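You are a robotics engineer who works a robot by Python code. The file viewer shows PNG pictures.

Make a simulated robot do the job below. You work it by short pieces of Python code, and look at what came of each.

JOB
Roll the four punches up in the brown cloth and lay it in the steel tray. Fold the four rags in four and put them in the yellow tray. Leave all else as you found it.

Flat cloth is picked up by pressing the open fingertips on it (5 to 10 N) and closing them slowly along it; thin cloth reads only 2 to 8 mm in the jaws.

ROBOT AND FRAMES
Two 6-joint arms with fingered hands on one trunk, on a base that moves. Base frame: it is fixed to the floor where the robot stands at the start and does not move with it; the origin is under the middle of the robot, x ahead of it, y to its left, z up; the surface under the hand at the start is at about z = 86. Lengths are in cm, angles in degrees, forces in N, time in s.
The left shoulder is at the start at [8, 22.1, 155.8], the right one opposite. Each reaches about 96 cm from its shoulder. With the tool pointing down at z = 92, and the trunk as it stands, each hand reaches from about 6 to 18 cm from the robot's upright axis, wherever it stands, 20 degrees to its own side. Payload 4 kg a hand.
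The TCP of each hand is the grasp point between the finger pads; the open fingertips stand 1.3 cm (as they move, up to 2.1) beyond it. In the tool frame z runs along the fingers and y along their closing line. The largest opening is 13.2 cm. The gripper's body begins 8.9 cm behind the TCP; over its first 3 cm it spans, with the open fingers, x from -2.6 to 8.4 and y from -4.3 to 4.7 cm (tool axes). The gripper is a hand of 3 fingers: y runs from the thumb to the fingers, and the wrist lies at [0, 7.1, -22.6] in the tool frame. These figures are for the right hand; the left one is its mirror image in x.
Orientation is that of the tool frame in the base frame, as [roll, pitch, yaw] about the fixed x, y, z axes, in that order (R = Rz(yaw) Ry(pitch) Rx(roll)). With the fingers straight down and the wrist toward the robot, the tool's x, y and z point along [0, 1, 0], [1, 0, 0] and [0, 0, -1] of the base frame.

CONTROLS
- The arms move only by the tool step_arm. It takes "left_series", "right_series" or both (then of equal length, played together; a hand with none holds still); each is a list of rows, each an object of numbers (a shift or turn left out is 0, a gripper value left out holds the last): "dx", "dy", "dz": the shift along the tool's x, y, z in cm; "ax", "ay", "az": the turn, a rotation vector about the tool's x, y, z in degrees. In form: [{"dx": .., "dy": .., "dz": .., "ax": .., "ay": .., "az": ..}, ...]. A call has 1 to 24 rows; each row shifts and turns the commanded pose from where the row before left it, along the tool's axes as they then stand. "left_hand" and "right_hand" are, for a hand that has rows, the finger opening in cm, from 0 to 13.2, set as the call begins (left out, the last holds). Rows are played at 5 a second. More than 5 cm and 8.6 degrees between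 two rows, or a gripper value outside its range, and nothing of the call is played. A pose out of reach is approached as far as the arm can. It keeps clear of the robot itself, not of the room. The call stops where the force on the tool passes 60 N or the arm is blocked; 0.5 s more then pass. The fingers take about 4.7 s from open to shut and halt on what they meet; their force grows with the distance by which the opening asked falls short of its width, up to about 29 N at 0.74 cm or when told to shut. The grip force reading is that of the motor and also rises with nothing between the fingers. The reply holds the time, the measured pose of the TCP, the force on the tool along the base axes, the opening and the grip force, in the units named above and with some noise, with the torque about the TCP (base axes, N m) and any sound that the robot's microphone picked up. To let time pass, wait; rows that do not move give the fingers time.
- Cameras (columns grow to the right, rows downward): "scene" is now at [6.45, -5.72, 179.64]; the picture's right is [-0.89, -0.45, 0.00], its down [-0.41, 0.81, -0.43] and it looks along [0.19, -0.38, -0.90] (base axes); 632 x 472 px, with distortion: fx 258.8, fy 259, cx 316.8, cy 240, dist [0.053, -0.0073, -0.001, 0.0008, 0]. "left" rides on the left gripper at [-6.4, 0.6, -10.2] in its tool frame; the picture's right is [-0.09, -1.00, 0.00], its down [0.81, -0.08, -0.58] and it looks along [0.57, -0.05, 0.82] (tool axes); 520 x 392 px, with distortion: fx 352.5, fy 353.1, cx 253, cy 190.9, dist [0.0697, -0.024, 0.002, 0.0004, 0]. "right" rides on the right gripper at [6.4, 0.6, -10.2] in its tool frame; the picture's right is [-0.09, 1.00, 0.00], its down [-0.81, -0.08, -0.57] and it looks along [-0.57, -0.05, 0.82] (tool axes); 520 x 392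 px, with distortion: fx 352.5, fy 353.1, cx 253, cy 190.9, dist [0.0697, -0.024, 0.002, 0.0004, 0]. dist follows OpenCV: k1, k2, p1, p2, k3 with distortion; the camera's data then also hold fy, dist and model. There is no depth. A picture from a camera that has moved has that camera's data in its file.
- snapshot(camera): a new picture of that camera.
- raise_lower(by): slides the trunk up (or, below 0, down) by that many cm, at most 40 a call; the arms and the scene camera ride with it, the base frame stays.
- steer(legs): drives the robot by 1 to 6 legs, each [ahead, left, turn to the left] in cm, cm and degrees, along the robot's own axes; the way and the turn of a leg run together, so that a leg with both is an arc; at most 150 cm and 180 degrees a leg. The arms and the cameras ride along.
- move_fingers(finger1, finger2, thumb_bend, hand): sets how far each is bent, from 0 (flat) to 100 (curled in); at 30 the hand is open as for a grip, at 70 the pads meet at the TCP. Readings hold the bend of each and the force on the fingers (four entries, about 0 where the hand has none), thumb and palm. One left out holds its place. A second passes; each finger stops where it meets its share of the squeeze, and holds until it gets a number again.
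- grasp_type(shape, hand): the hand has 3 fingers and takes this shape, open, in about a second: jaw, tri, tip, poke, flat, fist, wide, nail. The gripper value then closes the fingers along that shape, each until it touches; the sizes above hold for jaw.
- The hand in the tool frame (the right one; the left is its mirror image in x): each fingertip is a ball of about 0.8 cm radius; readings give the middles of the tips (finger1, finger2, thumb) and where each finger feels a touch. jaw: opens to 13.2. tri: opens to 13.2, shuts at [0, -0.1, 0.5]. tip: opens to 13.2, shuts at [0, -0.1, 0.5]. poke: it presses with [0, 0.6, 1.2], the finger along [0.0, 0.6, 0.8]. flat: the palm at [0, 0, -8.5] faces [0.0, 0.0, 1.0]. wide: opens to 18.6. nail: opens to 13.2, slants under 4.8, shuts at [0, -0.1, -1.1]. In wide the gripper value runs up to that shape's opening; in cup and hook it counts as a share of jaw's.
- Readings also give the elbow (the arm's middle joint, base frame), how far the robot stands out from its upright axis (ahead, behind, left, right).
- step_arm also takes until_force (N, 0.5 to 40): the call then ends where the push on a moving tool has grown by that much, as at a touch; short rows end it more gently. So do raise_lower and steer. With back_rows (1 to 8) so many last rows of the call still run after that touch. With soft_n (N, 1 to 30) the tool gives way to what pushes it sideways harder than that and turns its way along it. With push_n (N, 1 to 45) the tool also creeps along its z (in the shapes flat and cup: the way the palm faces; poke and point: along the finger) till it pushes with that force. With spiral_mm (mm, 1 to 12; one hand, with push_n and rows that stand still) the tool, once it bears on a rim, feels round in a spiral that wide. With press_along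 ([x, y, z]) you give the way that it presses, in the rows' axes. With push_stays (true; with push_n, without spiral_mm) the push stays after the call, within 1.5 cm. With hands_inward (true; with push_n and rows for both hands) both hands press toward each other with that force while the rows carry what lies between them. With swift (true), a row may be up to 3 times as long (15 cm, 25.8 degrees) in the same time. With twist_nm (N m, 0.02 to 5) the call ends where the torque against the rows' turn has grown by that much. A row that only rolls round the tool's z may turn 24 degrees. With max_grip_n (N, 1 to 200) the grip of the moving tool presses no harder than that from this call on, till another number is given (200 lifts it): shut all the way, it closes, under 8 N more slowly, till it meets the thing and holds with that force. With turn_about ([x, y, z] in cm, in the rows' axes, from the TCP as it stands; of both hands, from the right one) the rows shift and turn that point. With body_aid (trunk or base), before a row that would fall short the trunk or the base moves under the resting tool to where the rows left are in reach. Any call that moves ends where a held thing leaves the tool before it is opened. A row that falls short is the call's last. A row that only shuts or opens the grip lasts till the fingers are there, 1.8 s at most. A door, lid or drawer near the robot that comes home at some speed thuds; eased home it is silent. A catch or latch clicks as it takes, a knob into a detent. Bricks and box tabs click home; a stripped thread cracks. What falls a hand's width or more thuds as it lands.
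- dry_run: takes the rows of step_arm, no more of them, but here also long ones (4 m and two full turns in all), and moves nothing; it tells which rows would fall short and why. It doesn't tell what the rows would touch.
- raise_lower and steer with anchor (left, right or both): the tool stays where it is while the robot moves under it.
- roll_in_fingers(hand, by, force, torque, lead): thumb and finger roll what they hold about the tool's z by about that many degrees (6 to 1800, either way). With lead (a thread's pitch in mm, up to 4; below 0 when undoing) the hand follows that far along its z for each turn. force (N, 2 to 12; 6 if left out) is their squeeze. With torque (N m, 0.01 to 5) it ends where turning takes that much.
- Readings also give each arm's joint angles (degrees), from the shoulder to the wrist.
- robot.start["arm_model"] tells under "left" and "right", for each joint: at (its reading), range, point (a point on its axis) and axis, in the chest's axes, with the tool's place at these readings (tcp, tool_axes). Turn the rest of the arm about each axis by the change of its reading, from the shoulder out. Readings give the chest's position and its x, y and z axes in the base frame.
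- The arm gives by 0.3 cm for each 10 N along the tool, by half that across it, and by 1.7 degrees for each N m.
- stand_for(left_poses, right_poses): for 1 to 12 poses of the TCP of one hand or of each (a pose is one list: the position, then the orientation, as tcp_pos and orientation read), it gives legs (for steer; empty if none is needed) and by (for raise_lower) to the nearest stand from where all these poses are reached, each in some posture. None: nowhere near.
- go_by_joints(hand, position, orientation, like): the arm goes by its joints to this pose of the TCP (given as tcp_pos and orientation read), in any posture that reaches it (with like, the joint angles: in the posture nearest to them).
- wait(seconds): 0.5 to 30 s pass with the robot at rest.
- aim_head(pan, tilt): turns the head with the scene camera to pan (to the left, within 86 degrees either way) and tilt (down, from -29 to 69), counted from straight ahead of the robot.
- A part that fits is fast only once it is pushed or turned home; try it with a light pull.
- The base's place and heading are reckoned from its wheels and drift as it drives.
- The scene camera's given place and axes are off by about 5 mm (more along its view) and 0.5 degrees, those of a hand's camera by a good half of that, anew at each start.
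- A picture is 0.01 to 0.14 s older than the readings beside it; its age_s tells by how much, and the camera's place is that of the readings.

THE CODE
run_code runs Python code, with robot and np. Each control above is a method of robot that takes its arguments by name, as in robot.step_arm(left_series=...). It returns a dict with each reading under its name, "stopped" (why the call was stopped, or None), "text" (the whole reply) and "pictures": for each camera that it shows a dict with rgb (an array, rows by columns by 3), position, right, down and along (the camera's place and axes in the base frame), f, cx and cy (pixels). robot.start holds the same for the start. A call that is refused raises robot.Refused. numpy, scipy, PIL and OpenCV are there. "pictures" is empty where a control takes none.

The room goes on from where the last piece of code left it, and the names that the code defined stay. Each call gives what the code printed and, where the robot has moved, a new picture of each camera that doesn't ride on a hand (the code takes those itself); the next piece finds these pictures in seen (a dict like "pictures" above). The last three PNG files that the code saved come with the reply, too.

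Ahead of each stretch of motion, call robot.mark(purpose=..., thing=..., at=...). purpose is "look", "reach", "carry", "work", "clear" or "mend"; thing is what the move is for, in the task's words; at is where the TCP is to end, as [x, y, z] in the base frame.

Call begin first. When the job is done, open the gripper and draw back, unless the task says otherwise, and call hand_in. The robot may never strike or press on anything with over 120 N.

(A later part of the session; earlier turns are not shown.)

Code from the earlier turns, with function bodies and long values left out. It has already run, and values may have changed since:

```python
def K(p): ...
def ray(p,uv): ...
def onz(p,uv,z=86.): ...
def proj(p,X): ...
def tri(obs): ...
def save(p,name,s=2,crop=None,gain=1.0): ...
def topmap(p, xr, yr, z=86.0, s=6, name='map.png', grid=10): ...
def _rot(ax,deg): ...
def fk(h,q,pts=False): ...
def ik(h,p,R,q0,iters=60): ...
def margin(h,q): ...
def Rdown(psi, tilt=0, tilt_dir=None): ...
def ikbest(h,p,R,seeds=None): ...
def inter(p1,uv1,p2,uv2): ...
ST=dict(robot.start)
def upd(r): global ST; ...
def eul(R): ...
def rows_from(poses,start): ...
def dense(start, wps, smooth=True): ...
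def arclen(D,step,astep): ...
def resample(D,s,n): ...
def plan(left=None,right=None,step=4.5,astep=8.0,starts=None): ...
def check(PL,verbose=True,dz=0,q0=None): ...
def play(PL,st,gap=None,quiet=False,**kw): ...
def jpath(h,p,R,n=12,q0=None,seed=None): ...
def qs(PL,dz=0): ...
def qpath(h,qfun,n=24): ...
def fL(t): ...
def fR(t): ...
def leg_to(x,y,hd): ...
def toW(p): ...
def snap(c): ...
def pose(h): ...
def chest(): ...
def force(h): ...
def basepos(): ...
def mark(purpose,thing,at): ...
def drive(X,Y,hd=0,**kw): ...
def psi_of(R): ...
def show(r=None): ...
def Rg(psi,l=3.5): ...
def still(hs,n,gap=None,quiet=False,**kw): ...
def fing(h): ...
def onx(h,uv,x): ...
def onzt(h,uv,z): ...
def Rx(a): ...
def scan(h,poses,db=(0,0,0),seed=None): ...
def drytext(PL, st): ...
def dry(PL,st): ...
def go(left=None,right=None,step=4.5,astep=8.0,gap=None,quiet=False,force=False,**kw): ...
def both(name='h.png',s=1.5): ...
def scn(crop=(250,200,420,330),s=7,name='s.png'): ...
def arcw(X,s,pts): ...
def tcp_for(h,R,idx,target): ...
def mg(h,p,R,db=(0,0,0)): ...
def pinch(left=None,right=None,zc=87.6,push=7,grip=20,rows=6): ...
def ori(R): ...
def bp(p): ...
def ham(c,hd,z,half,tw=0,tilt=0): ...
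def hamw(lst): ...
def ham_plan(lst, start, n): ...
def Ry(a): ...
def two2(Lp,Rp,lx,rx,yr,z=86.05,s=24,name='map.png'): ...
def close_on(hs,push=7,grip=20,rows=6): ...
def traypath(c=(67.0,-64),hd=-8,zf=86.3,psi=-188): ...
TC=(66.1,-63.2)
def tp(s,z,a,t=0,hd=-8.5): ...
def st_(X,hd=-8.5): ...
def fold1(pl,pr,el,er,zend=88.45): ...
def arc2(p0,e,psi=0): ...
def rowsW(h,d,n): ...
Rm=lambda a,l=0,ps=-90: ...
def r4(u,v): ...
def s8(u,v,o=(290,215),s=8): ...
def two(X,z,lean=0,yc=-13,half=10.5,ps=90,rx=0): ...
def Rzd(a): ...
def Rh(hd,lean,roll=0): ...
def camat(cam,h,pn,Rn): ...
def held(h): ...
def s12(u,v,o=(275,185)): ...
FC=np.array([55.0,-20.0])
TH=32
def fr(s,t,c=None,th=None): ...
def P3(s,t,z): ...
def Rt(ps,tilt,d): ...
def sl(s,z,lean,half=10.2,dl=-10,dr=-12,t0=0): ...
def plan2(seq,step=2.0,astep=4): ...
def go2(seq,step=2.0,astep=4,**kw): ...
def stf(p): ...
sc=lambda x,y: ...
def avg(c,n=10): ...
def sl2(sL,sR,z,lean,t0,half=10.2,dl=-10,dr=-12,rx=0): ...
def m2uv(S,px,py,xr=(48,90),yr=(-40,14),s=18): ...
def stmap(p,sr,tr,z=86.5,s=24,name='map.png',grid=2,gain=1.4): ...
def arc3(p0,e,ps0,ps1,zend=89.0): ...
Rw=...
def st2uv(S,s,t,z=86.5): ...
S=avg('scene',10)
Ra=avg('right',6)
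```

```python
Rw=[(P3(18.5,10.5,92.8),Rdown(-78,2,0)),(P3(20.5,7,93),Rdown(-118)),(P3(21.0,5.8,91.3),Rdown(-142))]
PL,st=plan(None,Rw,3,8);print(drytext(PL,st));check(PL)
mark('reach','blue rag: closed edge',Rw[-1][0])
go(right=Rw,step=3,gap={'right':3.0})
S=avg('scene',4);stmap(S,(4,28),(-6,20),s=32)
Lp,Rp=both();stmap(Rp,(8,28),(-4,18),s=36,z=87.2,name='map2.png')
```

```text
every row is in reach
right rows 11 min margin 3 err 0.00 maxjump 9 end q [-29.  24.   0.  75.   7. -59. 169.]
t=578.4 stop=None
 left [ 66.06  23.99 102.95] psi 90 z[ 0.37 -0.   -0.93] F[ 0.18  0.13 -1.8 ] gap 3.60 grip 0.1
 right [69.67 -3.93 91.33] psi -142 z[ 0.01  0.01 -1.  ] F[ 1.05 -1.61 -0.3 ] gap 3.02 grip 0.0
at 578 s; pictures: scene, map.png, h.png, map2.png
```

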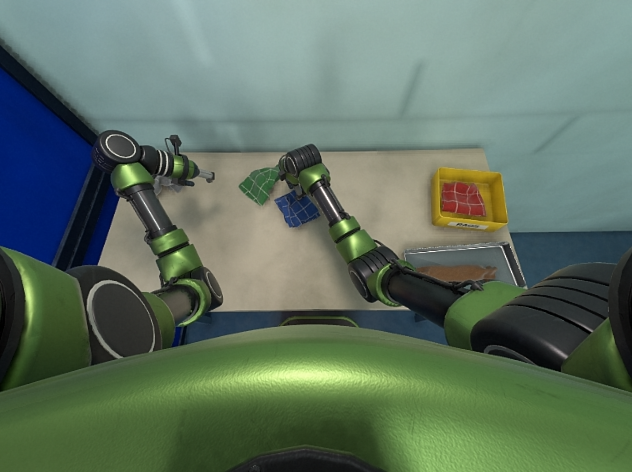

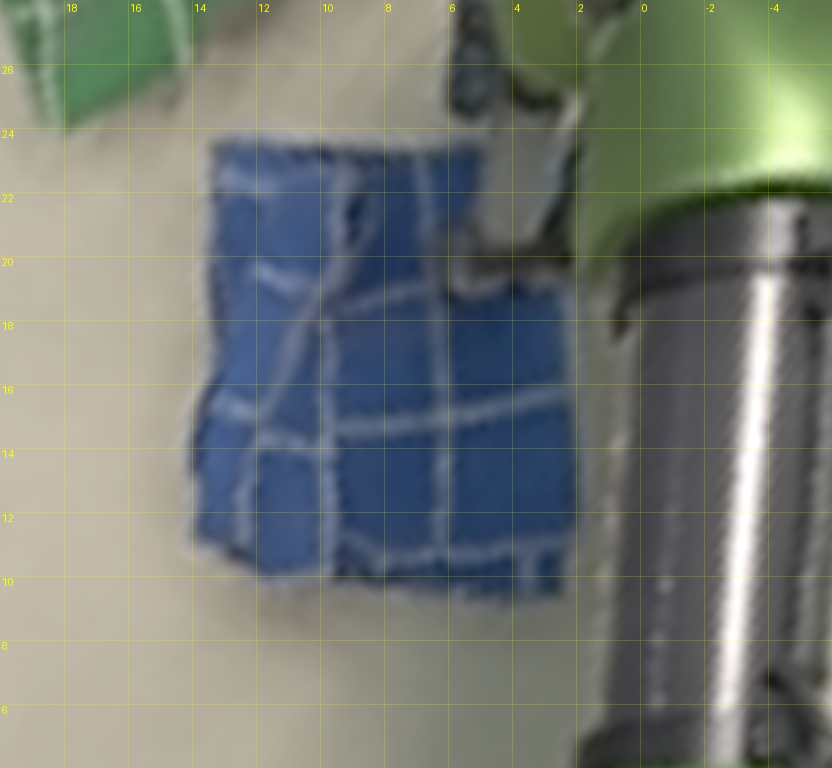

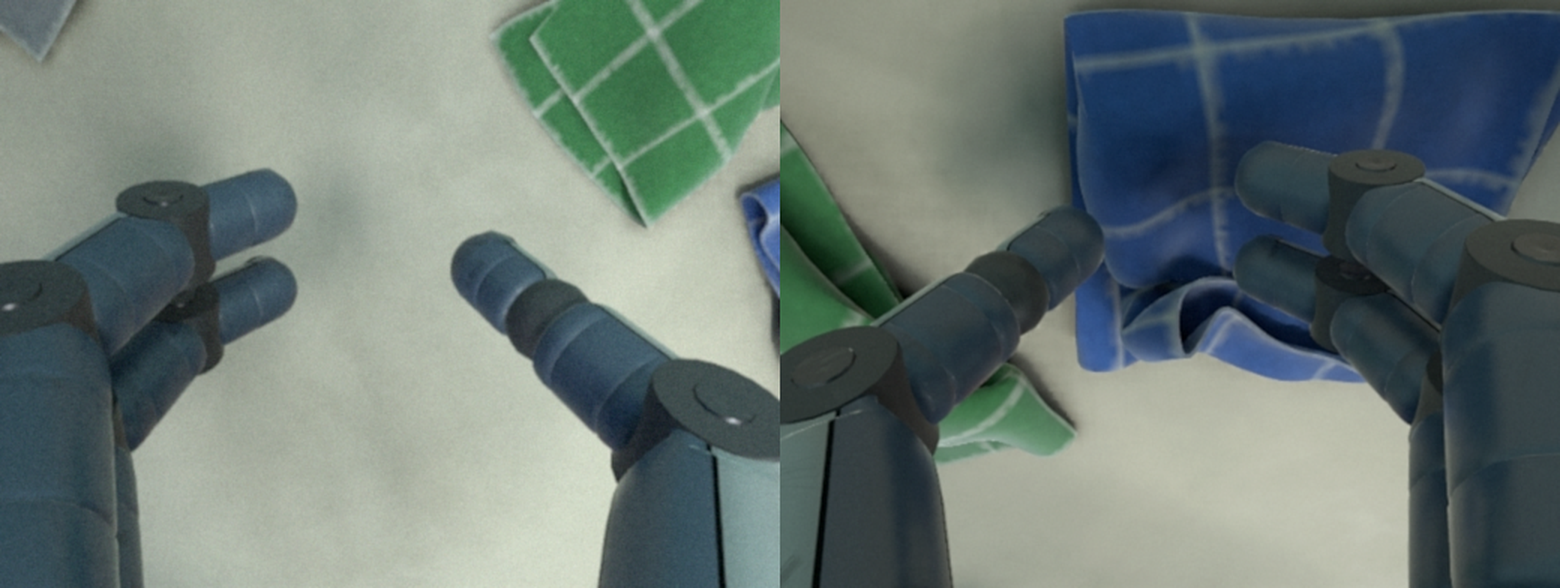

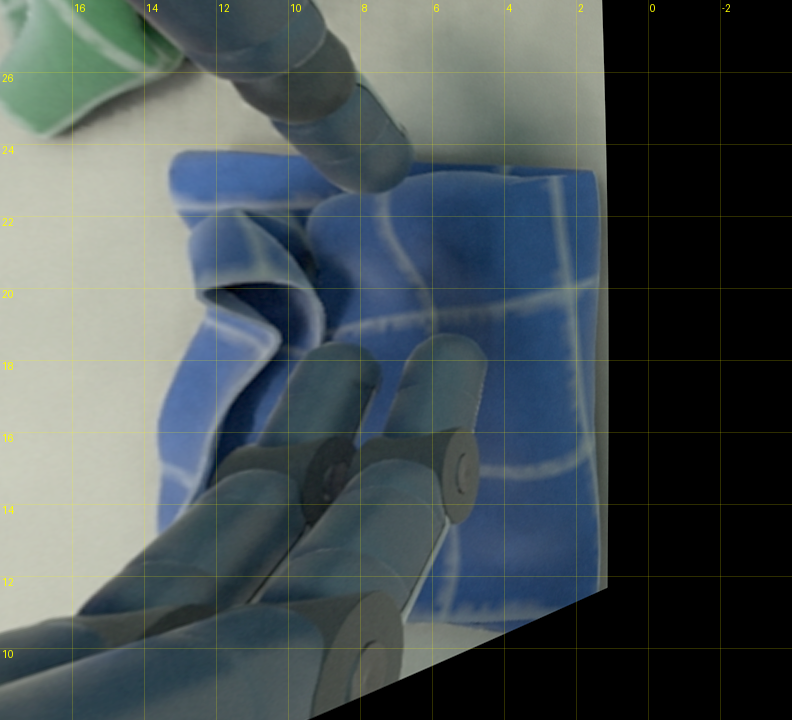

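```python
q=fr(20.35,6.2)
go(right=[([*q,89.0],Rdown(-142))],step=1.2,quiet=True)
go(right=[([*q,86.9],Rdown(-142))],step=0.25,until_force=3,quiet=True)
close_on(['right'],push=7,grip=22,rows=7);print('held',held('right'))
up=[([q[0],q[1]-0.3,92],Rdown(-141.5,2,10)),([q[0]-2.0,q[1]-2.5,98],Rdown(-141,6,10)),([q[0]-3,q[1]-6,104],Rdown(-143,10,5))]
PL,st=plan(None,up,2.5,8);print(drytext(PL,st));check(PL)
if held('right')>0.6:
    mark('carry','blue rag to the yellow tray',tp(1.8,90,0)[0])
    go(right=up,step=2.5)
    S=avg('scene',4);save(S,'s.png',s=7,crop=(250,130,380,240),gain=1.3)
    Lp,Rp=both();print(held('right'))
```

```text
pressed {'right': (array([69.  , -3.96, 87.67]), array([-0.39, -0.7 ,  8.3 ]), [0.0, 0.0, 0.0, 0.0, 0.0, 0.1])}
t=587.0 stop=None
 left [ 66.05  23.99 102.96] psi 90 z[ 0.37 -0.   -0.93] F[ 0.17  0.93 -1.6 ] gap 3.60 grip 0.1
 right [69.05 -3.96 87.67] psi -142 z[-0.   -0.01 -1.  ] F[-0.12 -0.62  6.7 ] gap 0.00 grip 21.8
held 1.41
every row is in reach
right rows 8 min margin 3 err 0.00 maxjump 6 end q [-26.  14.   0. 109.   4. -75. 168.]
t=589.2 stop=None
 left [ 66.07  23.98 102.96] psi 90 z[ 0.37 -0.   -0.93] F[ 0.61  0.69 -1.6 ] gap 3.60 grip 0.1
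 right [ 65.9  -10.05 103.65] psi -143 z[ 0.17  0.02 -0.99] F[ 0.45 -0.02 -0.8 ] gap 0.00 grip 21.8
1.38
at 590 s; pictures: scene, s.png, h.png
```

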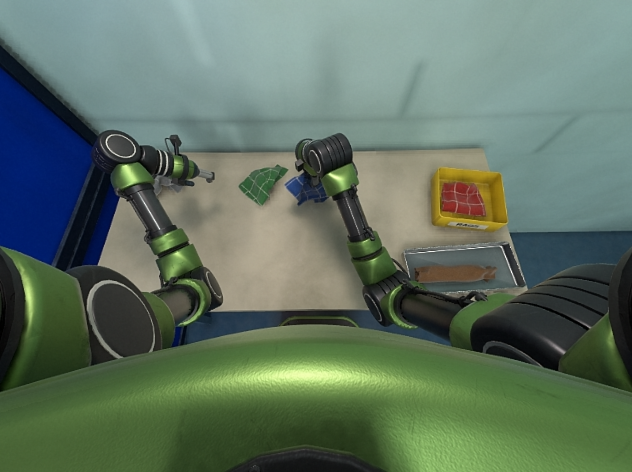

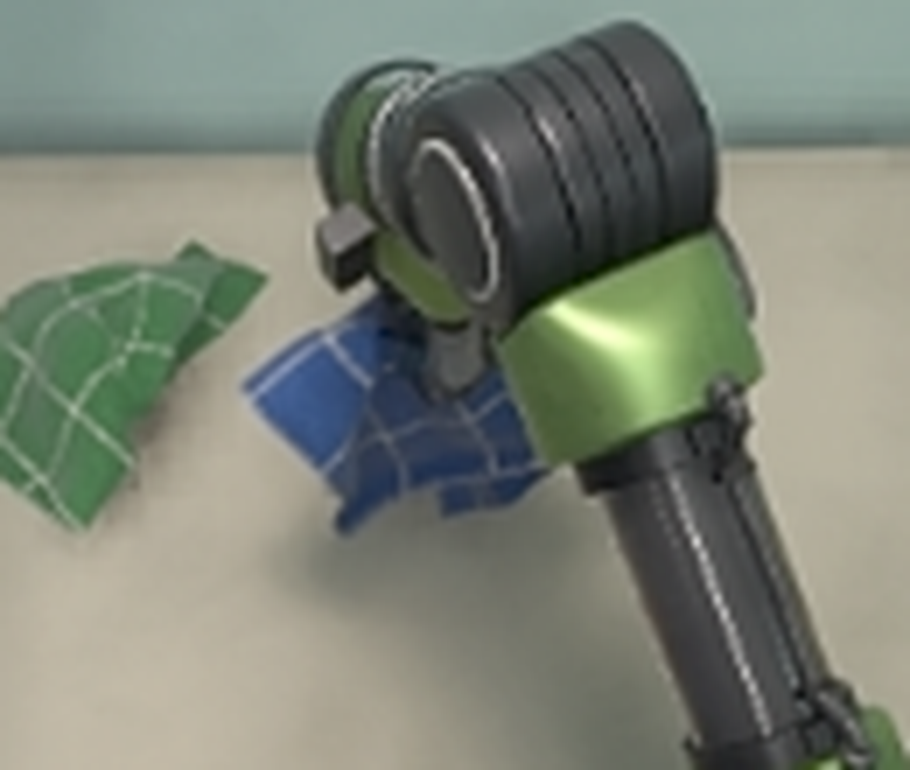

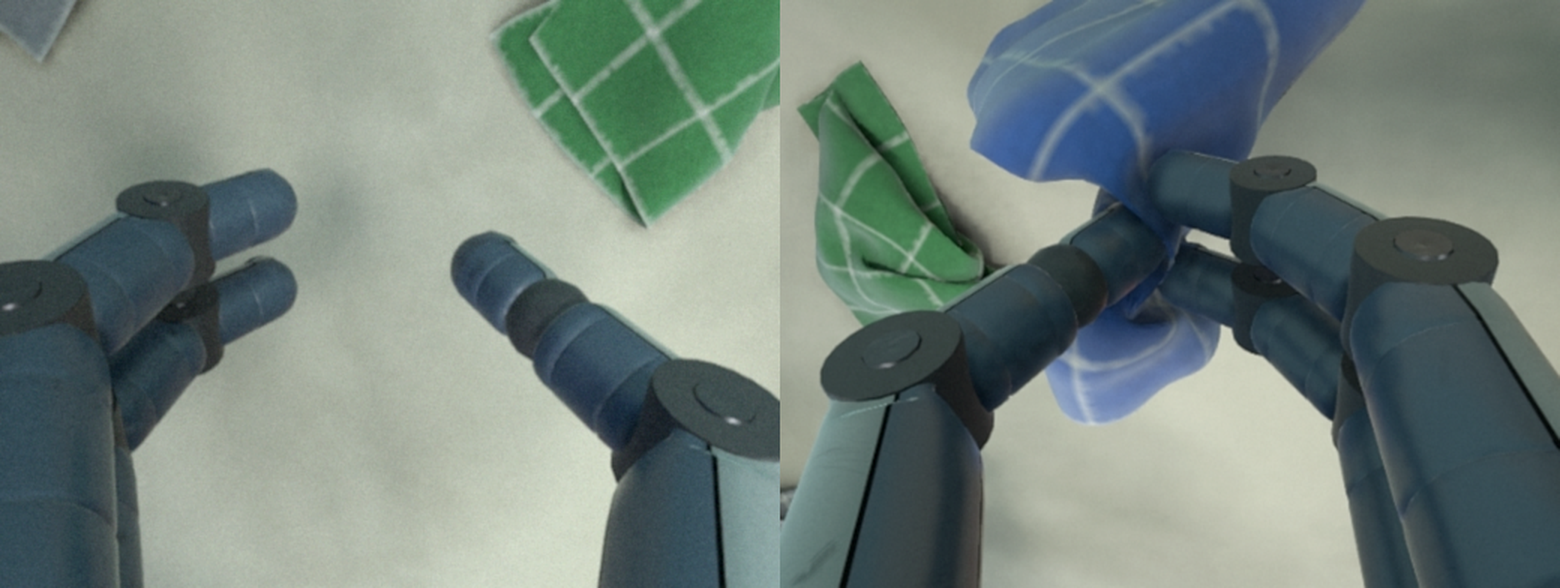

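```python
mid=[([63.5,-22,106],Rdown(-154,7,0)),([62,-40,107],Rdown(-170,4,-5))]
PL,st=plan(None,mid+[tp(-4.5,107,0,-0.7)],3,8);print(drytext(PL,st));check(PL)
go(right=mid,step=3)
S=avg('scene',6);save(S,'s.png',s=8,crop=(360,140,490,250),gain=1.4)
Lp,Rp=both();print(held('right'))
```

```text
every row is in reach
right rows 18 min margin 3 err 0.00 maxjump 4 end q [ 38.  21.   0. 106.  18. -91. 157.]
t=594.8 stop=None
 left [ 66.07  23.93 102.97] psi 90 z[ 0.37 -0.   -0.93] F[ 0.51  0.52 -1.7 ] gap 3.60 grip 0.1
 right [ 62.08 -40.05 107.01] psi -170 z[ 0.07 -0.   -1.  ] F[ 0.23  0.21 -0.4 ] gap 0.00 grip 21.8
1.38
at 596 s; pictures: scene, s.png, h.png
```

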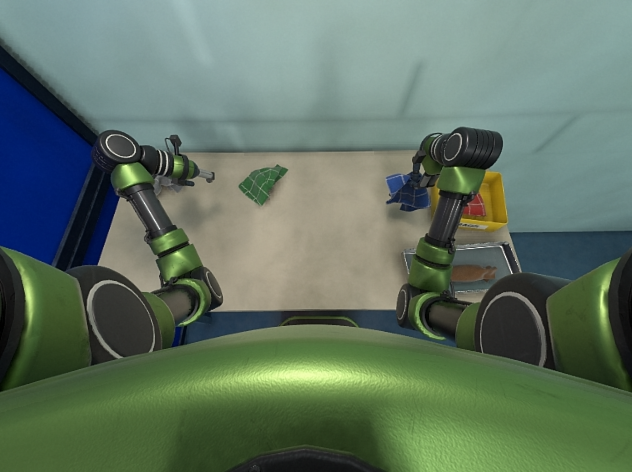

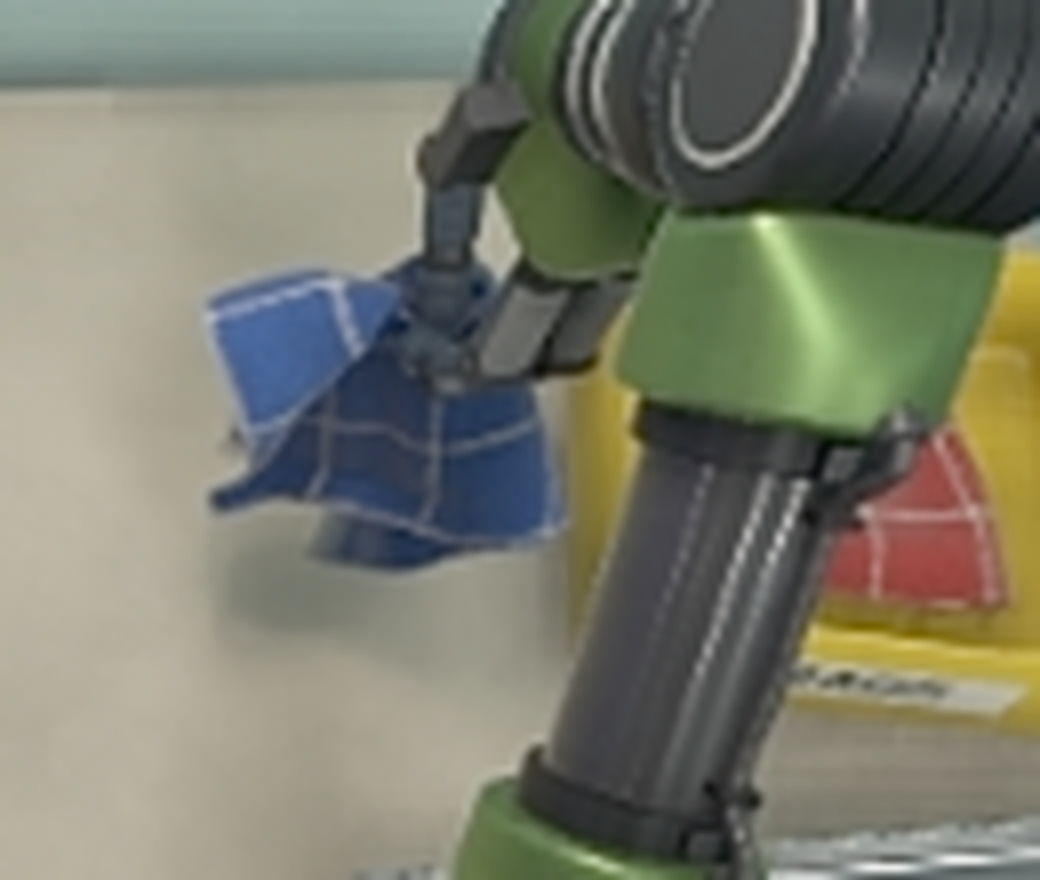

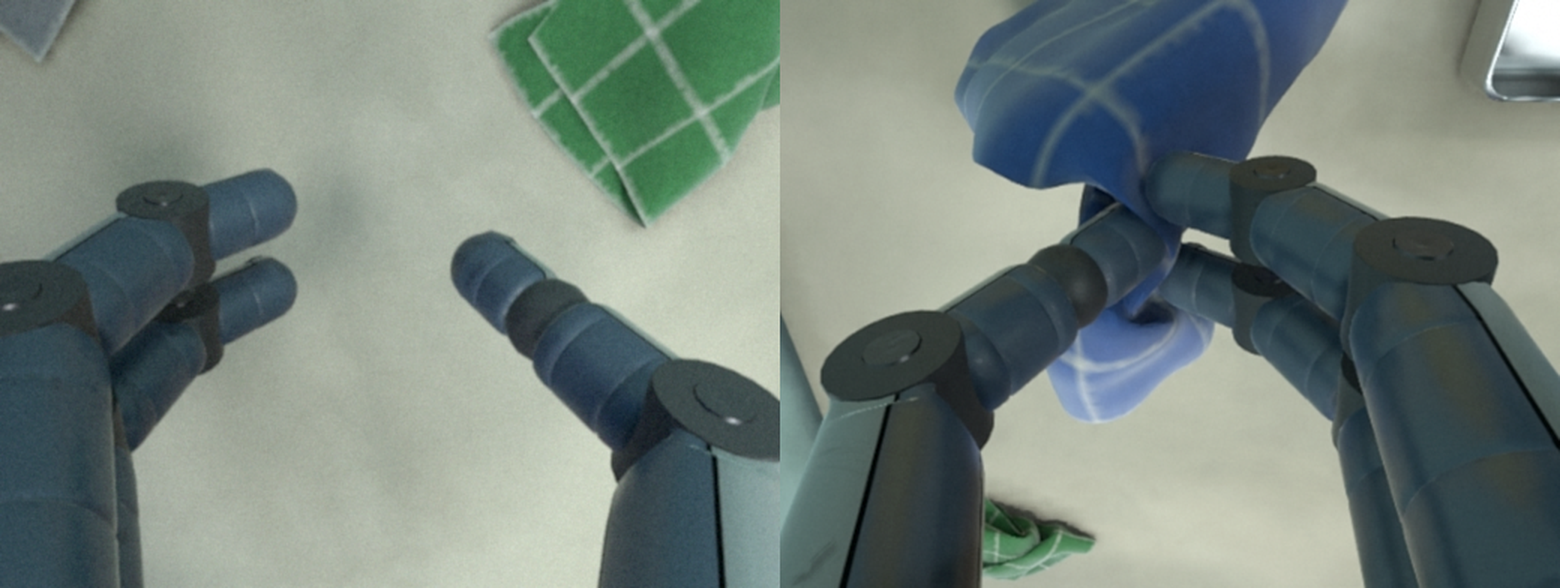

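```python
for nm,(x,y) in dict(rightcorner=(560,535),mid=(430,522),leftcorner=(215,500),low=(400,570),low2=(312,555),wingtop=(208,305),wingbot=(228,438)).items():
    uv=(360+x/8,140+y/8)
    print(nm,[(z,(onz(S,uv,z)[:2]-pose('right')[0][:2]).round(1).tolist()) for z in (93,96,99,103)])
```

```text
rightcorner [(93, [-1.0, -9.0]), (96, [-2.6, -7.5]), (99, [-4.3, -6.0]), (103, [-6.5, -4.0])]
mid [(93, [-0.3, -3.8]), (96, [-2.0, -2.5]), (99, [-3.7, -1.3]), (103, [-6.0, 0.4])]
leftcorner [(93, [0.8, 4.9]), (96, [-1.0, 5.8]), (99, [-2.7, 6.7]), (103, [-5.0, 8.0])]
low [(93, [-2.5, -2.3]), (96, [-4.1, -1.1]), (99, [-5.7, 0.1]), (103, [-7.9, 1.7])]
low2 [(93, [-1.8, 1.2]), (96, [-3.5, 2.2]), (99, [-5.1, 3.3]), (103, [-7.3, 4.8])]
wingtop [(93, [10.3, 4.2]), (96, [8.2, 5.2]), (99, [6.1, 6.1]), (103, [3.3, 7.4])]
wingbot [(93, [3.7, 4.0]), (96, [1.9, 5.0]), (99, [0.0, 5.9]), (103, [-2.4, 7.2])]
at 596 s; pictures: none, as the robot has not moved
```

```python
t_=-1.3
W_=[tp(-4,107,1,t_+5),tp(-4,105,0,t_),tp(-3.9,99.5,-2,t_),tp(-2.2,96.8,-6,t_),tp(0.6,93.7,-6,t_),tp(2.5,91.2,-2,t_),tp(3.0,90.2,0,t_)]
PL,st=plan(None,W_,2.2,6);print(drytext(PL,st));check(PL)
go(right=W_[:2],step=3,quiet=True)
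go(right=W_[2:],step=1.8,astep=5)
S=avg('scene',6);save(S,'s.png',s=8,crop=(410,145,530,250),gain=1.4)
Lp,Rp=both();print(held('right'))
```

```text
every row is in reach
right rows 19 min margin 9 err 0.00 maxjump 6 end q [ 34.  24.   0.  72.  19. -61. 150.]
t=603.7 stop=None
 left [ 66.06  23.86 103.  ] psi 90 z[ 0.37 -0.   -0.93] F[ 0.54  0.16 -1.1 ] gap 3.60 grip 0.0
 right [ 68.77 -64.81  90.13] psi 171 z[-0.01 -0.   -1.  ] F[ 0.08 -0.27  0.  ] gap 0.00 grip 21.4
1.31
at 604 s; pictures: scene, s.png, h.png
```

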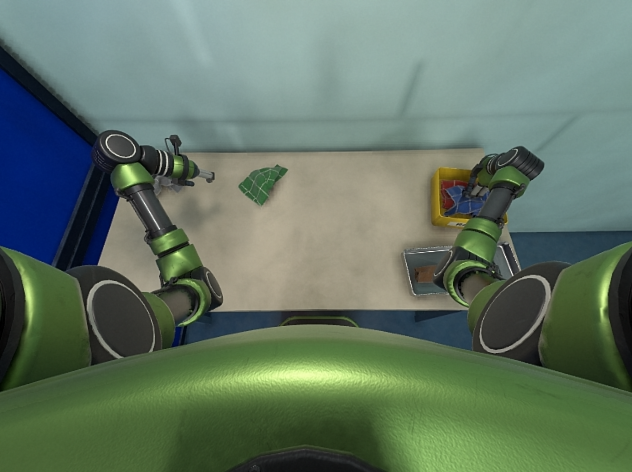

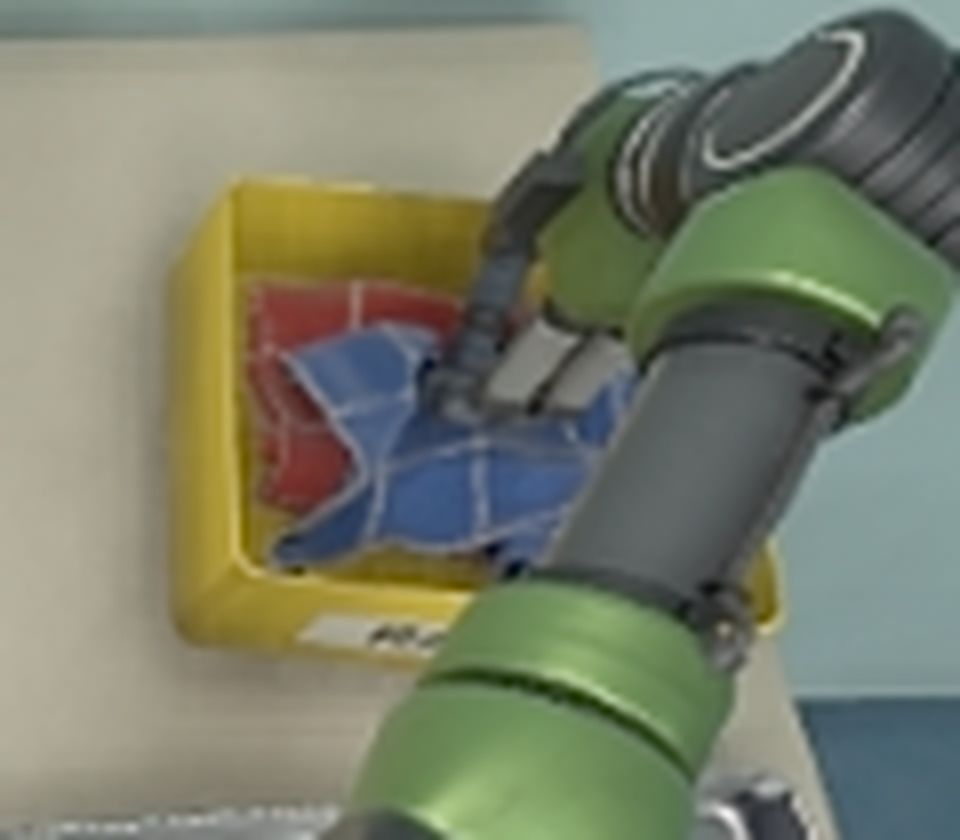

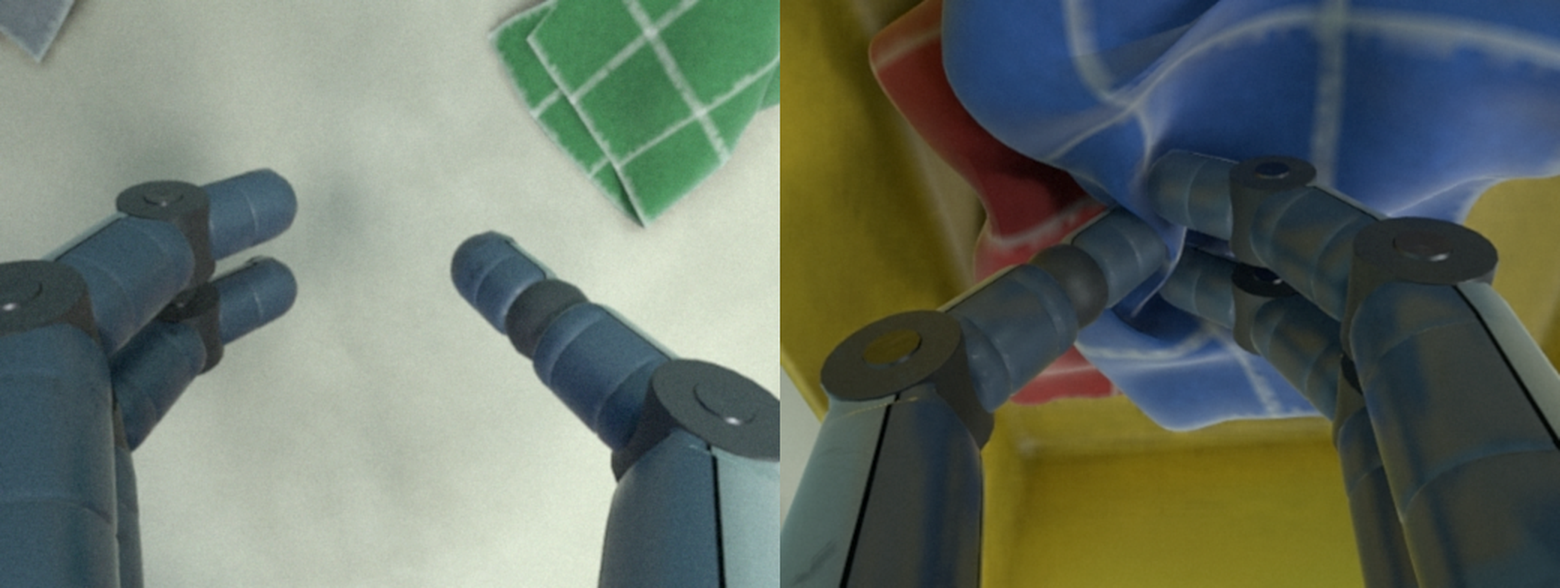

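```python
mark('clear','blue rag',tp(1,98,18)[0])
still(['right'],5,gap={'right':2.6},quiet=True)
W_=[tp(4.2,90.6,13,t_),tp(5.4,91.0,24,t_),tp(5,93.3,23,t_),tp(2,99,16,t_+2)]
PL,st=plan(None,W_,1.2,5);print(drytext(PL,st));check(PL)
go(right=W_,step=1.3,astep=5)
S=avg('scene',6);save(S,'s.png',s=8,crop=(410,145,530,250),gain=1.4)
Lp,Rp=both()
```

```text
every row is in reach
right rows 13 min margin 21 err 0.00 maxjump 6 end q [ 36.  14.   0.  97.  26. -61. 151.]
t=608.7 stop=None
 left [ 66.06  23.88 102.99] psi 90 z[ 0.37 -0.   -0.93] F[ 0.52  0.74 -1.9 ] gap 3.60 grip 0.1
 right [ 68.21 -62.78  99.01] psi 172 z[ 0.28 -0.04 -0.96] F[ 0.44 -0.24 -1.1 ] gap 2.75 grip 0.1
at 609 s; pictures: scene, s.png, h.png
```

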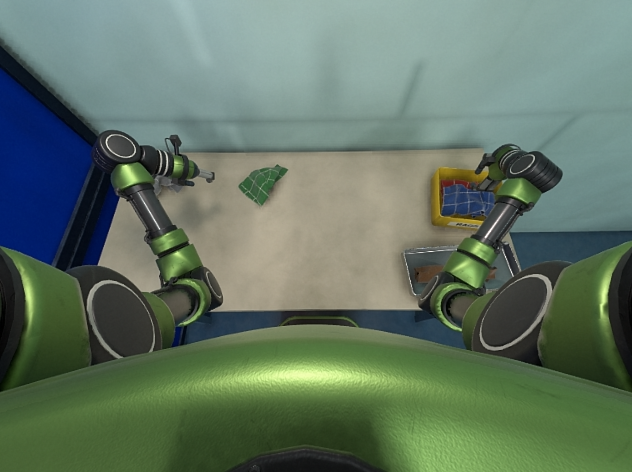

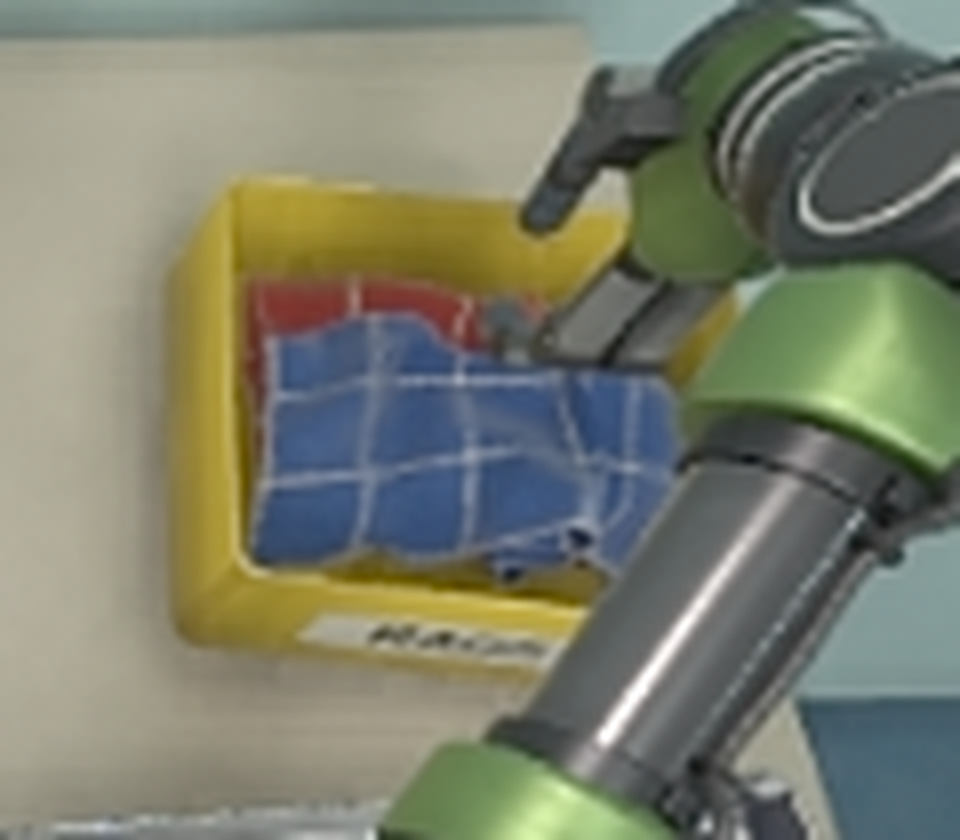

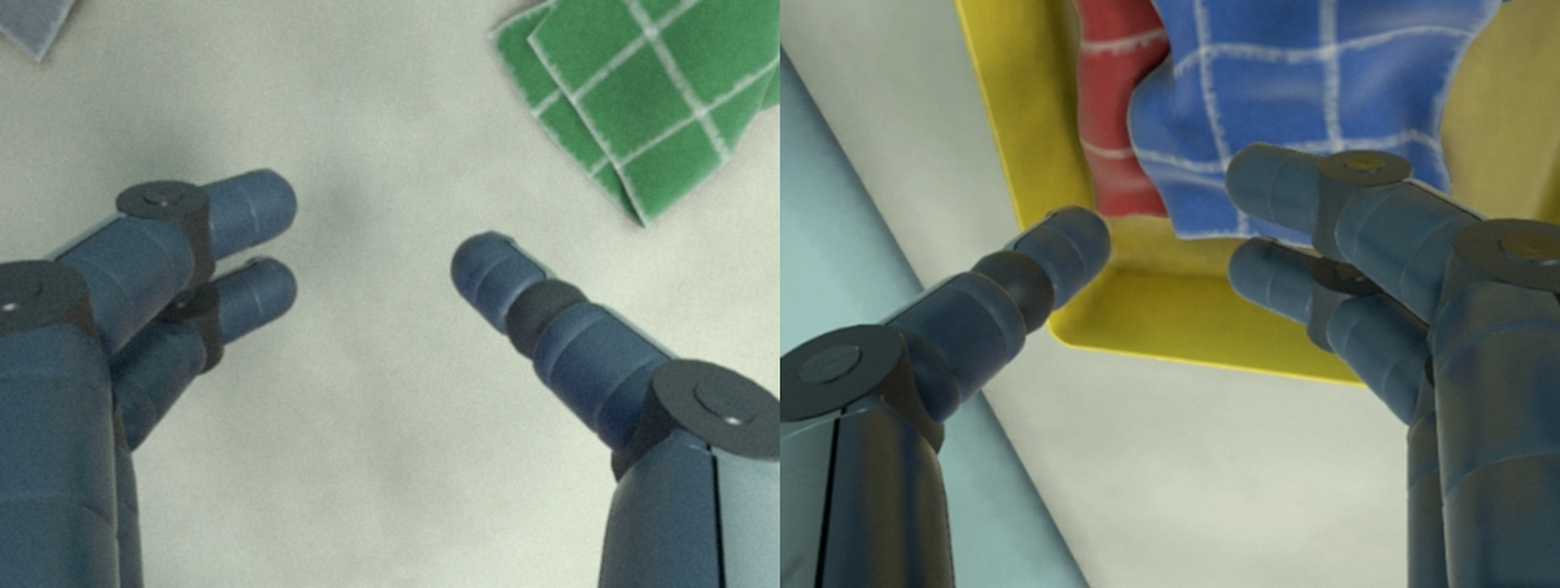

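```python
W_=[tp(-1,104,14,-11)]
PL,st=plan(None,W_,3,5);print(drytext(PL,st));check(PL)
mark('look','blue rag in the yellow tray',W_[0][0])
go(right=W_,step=3,gap={'right':9})
robot.wait(seconds=1.2)
Ra=avg('right',6);save(Ra,'h.png',s=2.5,gain=1.5)
def traymap(p,z=88.5,s=36,name='map.png',r=13,gain=1.5):
    global FC,TH
    f,t=FC,TH;FC,TH=TC,-8.5
    try: im=stmap(p,(-r,r),(-r,r),z=z,s=s,name=name,gain=gain)
    finally: FC,TH=f,t
    return im
traymap(Ra)
S=avg('scene',6);save(S,'s.png',s=8,crop=(410,145,530,250),gain=1.4)
```

```text
every row is in reach
right rows 5 min margin 23 err 0.00 maxjump 3 end q [ 49.  24.   0.  93.  33. -73. 143.]
t=610.2 stop=None
 left [ 66.06  23.82 103.01] psi 90 z[ 0.37 -0.   -0.93] F[ 0.28  0.3  -1.7 ] gap 3.60 grip 0.1
 right [ 63.5  -74.03 103.95] psi 172 z[ 0.24 -0.03 -0.97] F[ 0.51  0.52 -1.  ] gap 9.08 grip 0.1
at 611 s; pictures: scene, h.png, map.png, s.png
```

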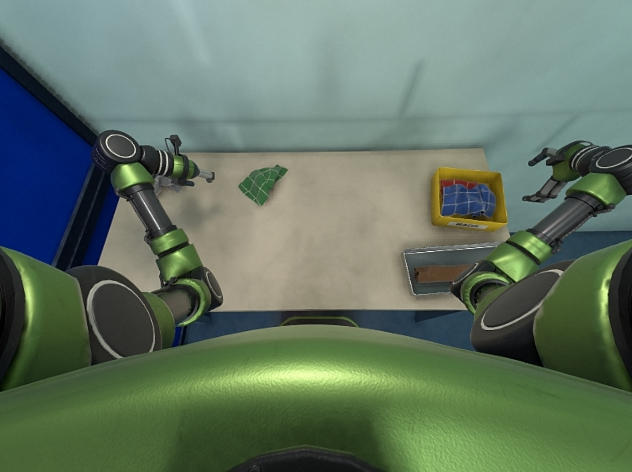

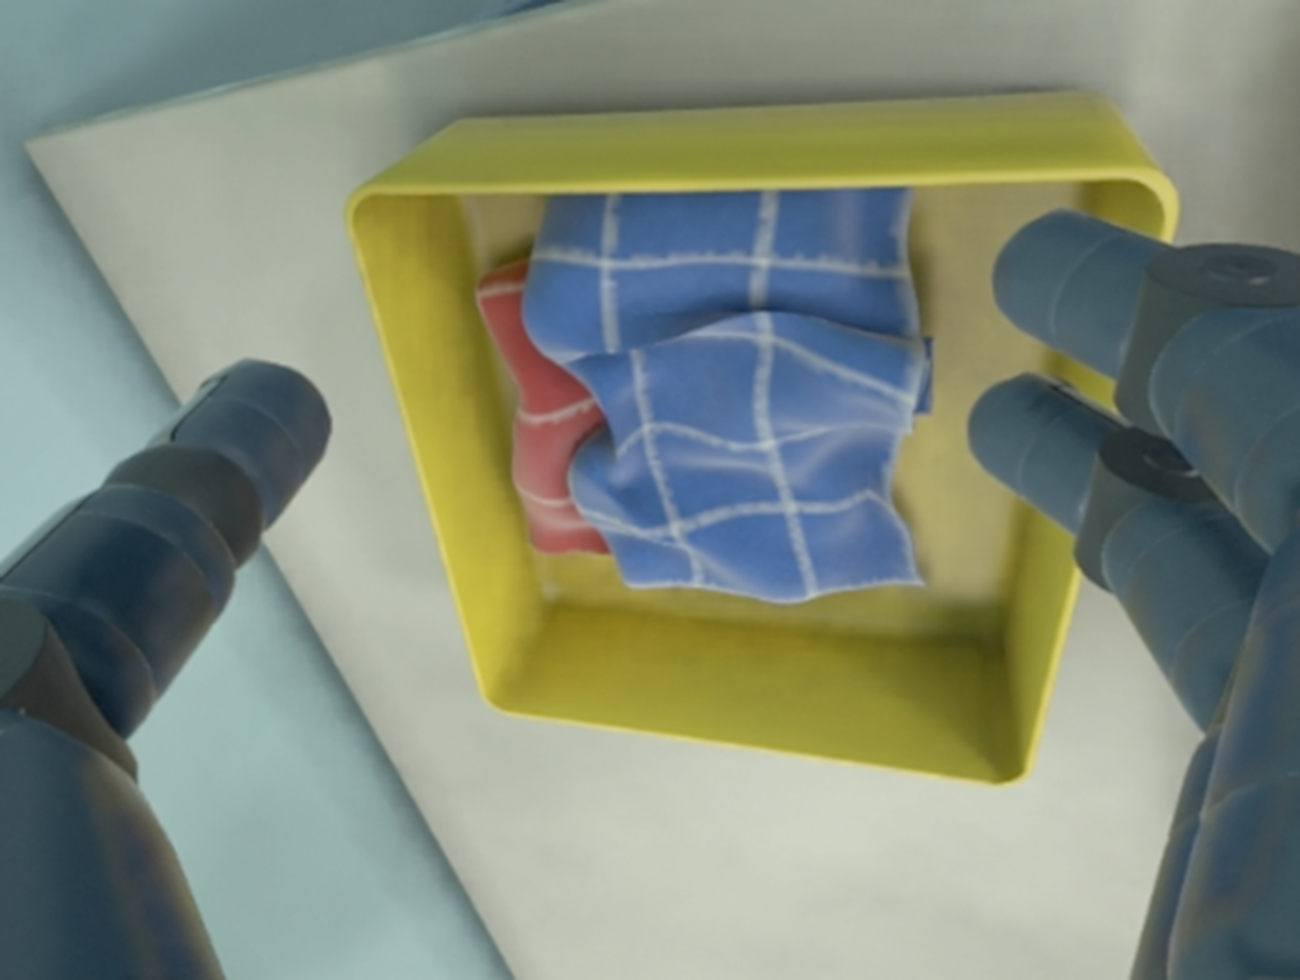

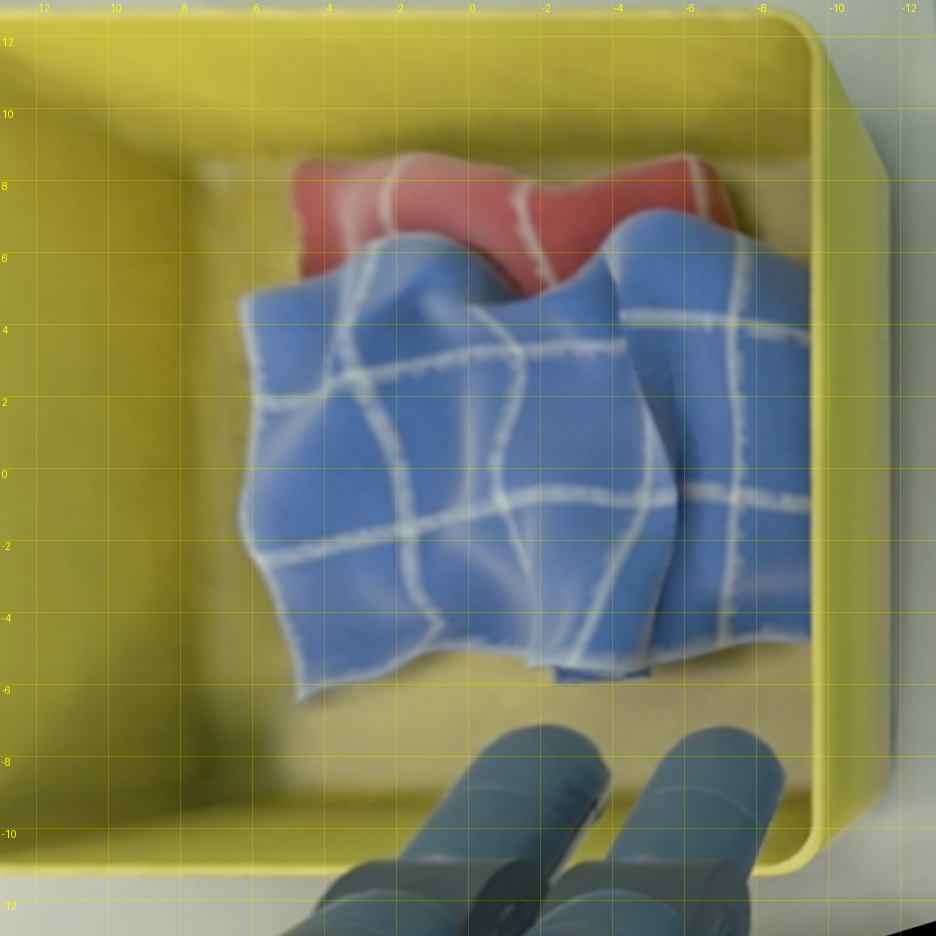

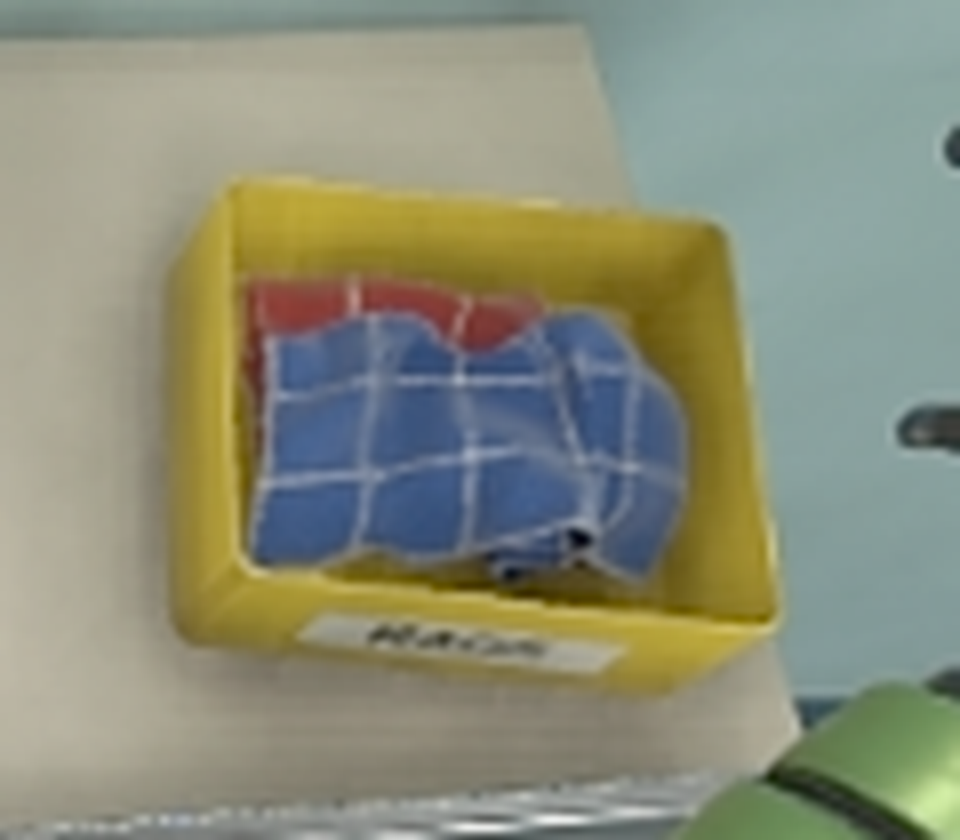

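```python
HDT=-8.5
def tpos(s,t,z):
    u=np.array([np.cos(np.radians(HDT)),np.sin(np.radians(HDT))]);v=np.array([-u[1],u[0]]);q=np.array(TC)+s*u+t*v;return [q[0],q[1],z]
def tq(s,t,z,rx=0,lean=0,dpsi=0):
    return (tpos(s,t,z),Rzd(HDT)@Ry(lean)@Rx(rx)@Rdown(-90+dpsi))
ps=[tq(0,-2,100,0,8),tq(0,3.2,93),tq(0,3.2,89),tq(0,2,100,0,8),tq(0,2,114,0,20),tq(0,8,112,0,18),tq(0,-2,108,0,14),tq(0,-7,101,0,8),tq(0,-2,98,5,4),tq(0,3.5,90.5,15,0)]
for dz in (0,11):
    print(dz);print(*scan('right',ps,db=(0,0,dz),seed=np.array([40,20,0,90,30,-80,80.])),sep='\n')
print(np.round(ST['right_joint angles']))
for nm,uv,sv in [('Lfar',(627/2.5,583/2.5),(270,338)),('Lline2',(697/2.5,583/2.5),(272,400)),('Lline1',(812/2.5,598/2.5),(262,488)),('Lnear',(923/2.5,585/2.5),(250,558)),('x51',(790/2.5,510/2.5),(368,472)),('x52',(678/2.5,528/2.5),(375,380)),('x41',(767/2.5,443/2.5),(472,455)),('x31',(765/2.5,337/2.5),(585,465)),('x21',(762/2.5,263/2.5),(630,467))]:
    X,e=tri([(Ra,uv),(S,(410+sv[0]/8,145+sv[1]/8))]);print(nm,np.round(st_(X),1),X[2].round(1),np.round(e,2))
```

```text
0
[41, 34, 73, 43, -115, 72] m0 e1.6 elb[ 36. -50. 116.]
[35, 33, 63, 38, -111, 73] m4 e0.0 elb[ 37. -47. 116.]
[35, 34, 55, 37, -106, 69] m9 e0.0 elb[ 37. -48. 116.]
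[37, 31, 78, 44, -115, 76] m0 e1.2 elb[ 36. -47. 115.]
[40, 33, 98, 55, -115, 87] m0 e5.7 elb[ 36. -49. 116.]
[33, 29, 102, 53, -115, 91] m0 e4.0 elb[ 36. -46. 114.]
[42, 35, 85, 49, -115, 78] m0 e5.1 elb[ 36. -50. 116.]
[45, 39, 65, 41, -115, 67] m0 e2.2 elb[ 37. -53. 118.]
[41, 38, 62, 44, -115, 70] m0 e1.4 elb[ 37. -51. 118.]
[39, 41, 41, 48, -109, 64] m6 e0.0 elb[ 39. -51. 119.]
11
[41, 33, 55, 38, -104, 59] m11 e0.0 elb[ 36. -49. 127.]
[35, 39, 33, 35, -92, 59] m23 e0.0 elb[ 40. -49. 129.]
[35, 52, 2, 36, -77, 48] m0 e1.4 elb[ 44. -52. 136.]
[29, 60, 30, 38, -109, -172] m0 e68.1 elb[ 48. -51. 141.]
[31, 45, 69, 47, -107, -172] m0 e60.5 elb[ 43. -49. 132.]
[25, 39, 75, 45, -106, -172] m0 e57.5 elb[ 42. -45. 129.]
[33, 71, 6, 42, -85, -172] m0 e73.6 elb[ 48. -54. 148.]
[38, 56, 30, 41, -94, -172] m0 e70.8 elb[ 44. -54. 138.]
[36, 55, 27, 45, -90, -172] m0 e69.8 elb[ 44. -53. 138.]
[32, 59, 2, 45, -84, -172] m0 e74.7 elb[ 47. -52. 140.]
[ 49.  23.   0.  94.  34. -74. 143.]
Lfar [ 4.8  6.5 88.1] 88.1 [0.06 0.06]
Lline2 [ 1.8  6.3 87.8] 87.8 [0.15 0.15]
Lline1 [-2.6  6.7 87.6] 87.6 [0.1 0.1]
Lnear [-6.2  6.8 86.7] 86.7 [0.48 0.48]
x51 [-1.6  2.4 87.9] 87.9 [0.08 0.08]
x52 [ 2.3  2.6 89.2] 89.2 [0.05 0.05]
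x41 [-1.  -1.3 89.1] 89.1 [0.07 0.07]
x31 [-1.1 -5.5 89.7] 89.7 [0.05 0.05]
x21 [-0.8 -7.6 89.3] 89.3 [0.09 0.09]
at 611 s; pictures: none, as the robot has not moved
```

```python
ps=[tq(0,-2,100,-5,8),tq(0,3.2,93),tq(0,3.2,89),tq(0,2,100,-6,6),tq(0,2,114,-15,18),tq(0,8,112,-12,16),tq(0,-2,108,-12,12),tq(0,-7,101,-10,6),tq(0,-2,98,0,4),tq(0,3.5,90.5,12,0)]
for dz in (5,7):
    print(dz);print(*scan('right',ps,db=(0,0,dz),seed=np.array([40,20,0,90,30,-80,80.])),sep='\n')
```

```text
5
[39, 31, 70, 36, -110, 67] m5 e0.0 elb[ 35. -48. 120.]
[35, 34, 53, 36, -104, 67] m11 e0.0 elb[ 38. -48. 121.]
[35, 37, 42, 35, -97, 62] m18 e0.0 elb[ 39. -48. 122.]
[35, 29, 75, 35, -111, 73] m4 e0.0 elb[ 35. -46. 119.]
[33, 27, 102, 35, -115, 81] m0 e2.1 elb[ 35. -45. 118.]
[28, 24, 103, 36, -115, 86] m0 e0.9 elb[ 34. -43. 117.]
[37, 29, 87, 34, -115, 74] m0 e0.8 elb[ 35. -47. 119.]
[41, 35, 66, 30, -111, 64] m4 e0.0 elb[ 36. -50. 122.]
[40, 35, 59, 38, -110, 66] m5 e0.0 elb[ 37. -50. 122.]
[38, 45, 25, 44, -99, 56] m16 e0.0 elb[ 41. -52. 126.]
7
[39, 31, 67, 35, -108, 65] m7 e0.0 elb[ 35. -48. 122.]
[35, 35, 48, 36, -101, 65] m14 e0.0 elb[ 38. -48. 124.]
[35, 39, 33, 35, -92, 59] m23 e0.0 elb[ 40. -49. 125.]
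[35, 28, 72, 35, -108, 71] m7 e0.0 elb[ 35. -46. 121.]
[33, 25, 100, 34, -115, 79] m0 e0.6 elb[ 34. -45. 120.]
[28, 22, 101, 35, -114, 84] m1 e0.0 elb[ 33. -42. 119.]
[37, 28, 85, 33, -114, 72] m1 e0.0 elb[ 34. -47. 121.]
[41, 35, 63, 30, -108, 62] m7 e0.0 elb[ 36. -50. 124.]
[40, 36, 55, 37, -107, 63] m8 e0.0 elb[ 37. -50. 124.]
[38, 48, 16, 43, -95, 51] m14 e0.7 elb[ 42. -53. 130.]
at 611 s; pictures: none, as the robot has not moved
```

```python
W_=[tq(-1,-4,102,0,14,-45),tq(-0.8,2,97,0,8,-8),tq(-0.7,3.65,92.2,0,0,0)]
PL,st=plan(None,W_,3,8);print(drytext(PL,st));check(PL)
mark('mend','blue rag: take it by its free end',W_[-1][0])
go(right=W_,step=3,gap={'right':2.0})
Ra=avg('right',6);save(Ra,'h.png',s=2.5,gain=1.6);traymap(Ra,z=87.8);fing('right')
```

```text
every row is in reach
right rows 12 min margin 4 err 0.00 maxjump 9 end q [  34.   32.    0.   64.   38. -111.   73.]
t=614.5 stop=None
 left [ 66.04  23.85 103.01] psi 90 z[ 0.37 -0.   -0.93] F[ 0.83  0.46 -2.  ] gap 3.60 grip 0.0
 right [ 65.82 -59.47  92.26] psi -98 z[-0. -0. -1.] F[-0.01  0.81  0.3 ] gap 2.03 grip 0.1
right forces [0.1, 0.1, 0.0, 0.1, 0.1, 0.1] tips [[1.15, 1.86, 0.6], [-1.21, 1.85, 0.52], [0.04, -1.91, 0.42]] bend [64.0, 64.0, 64.0] touch [None, None, [-0.07, -1.04, 1.55]]
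at 614 s; pictures: scene, h.png, map.png
```

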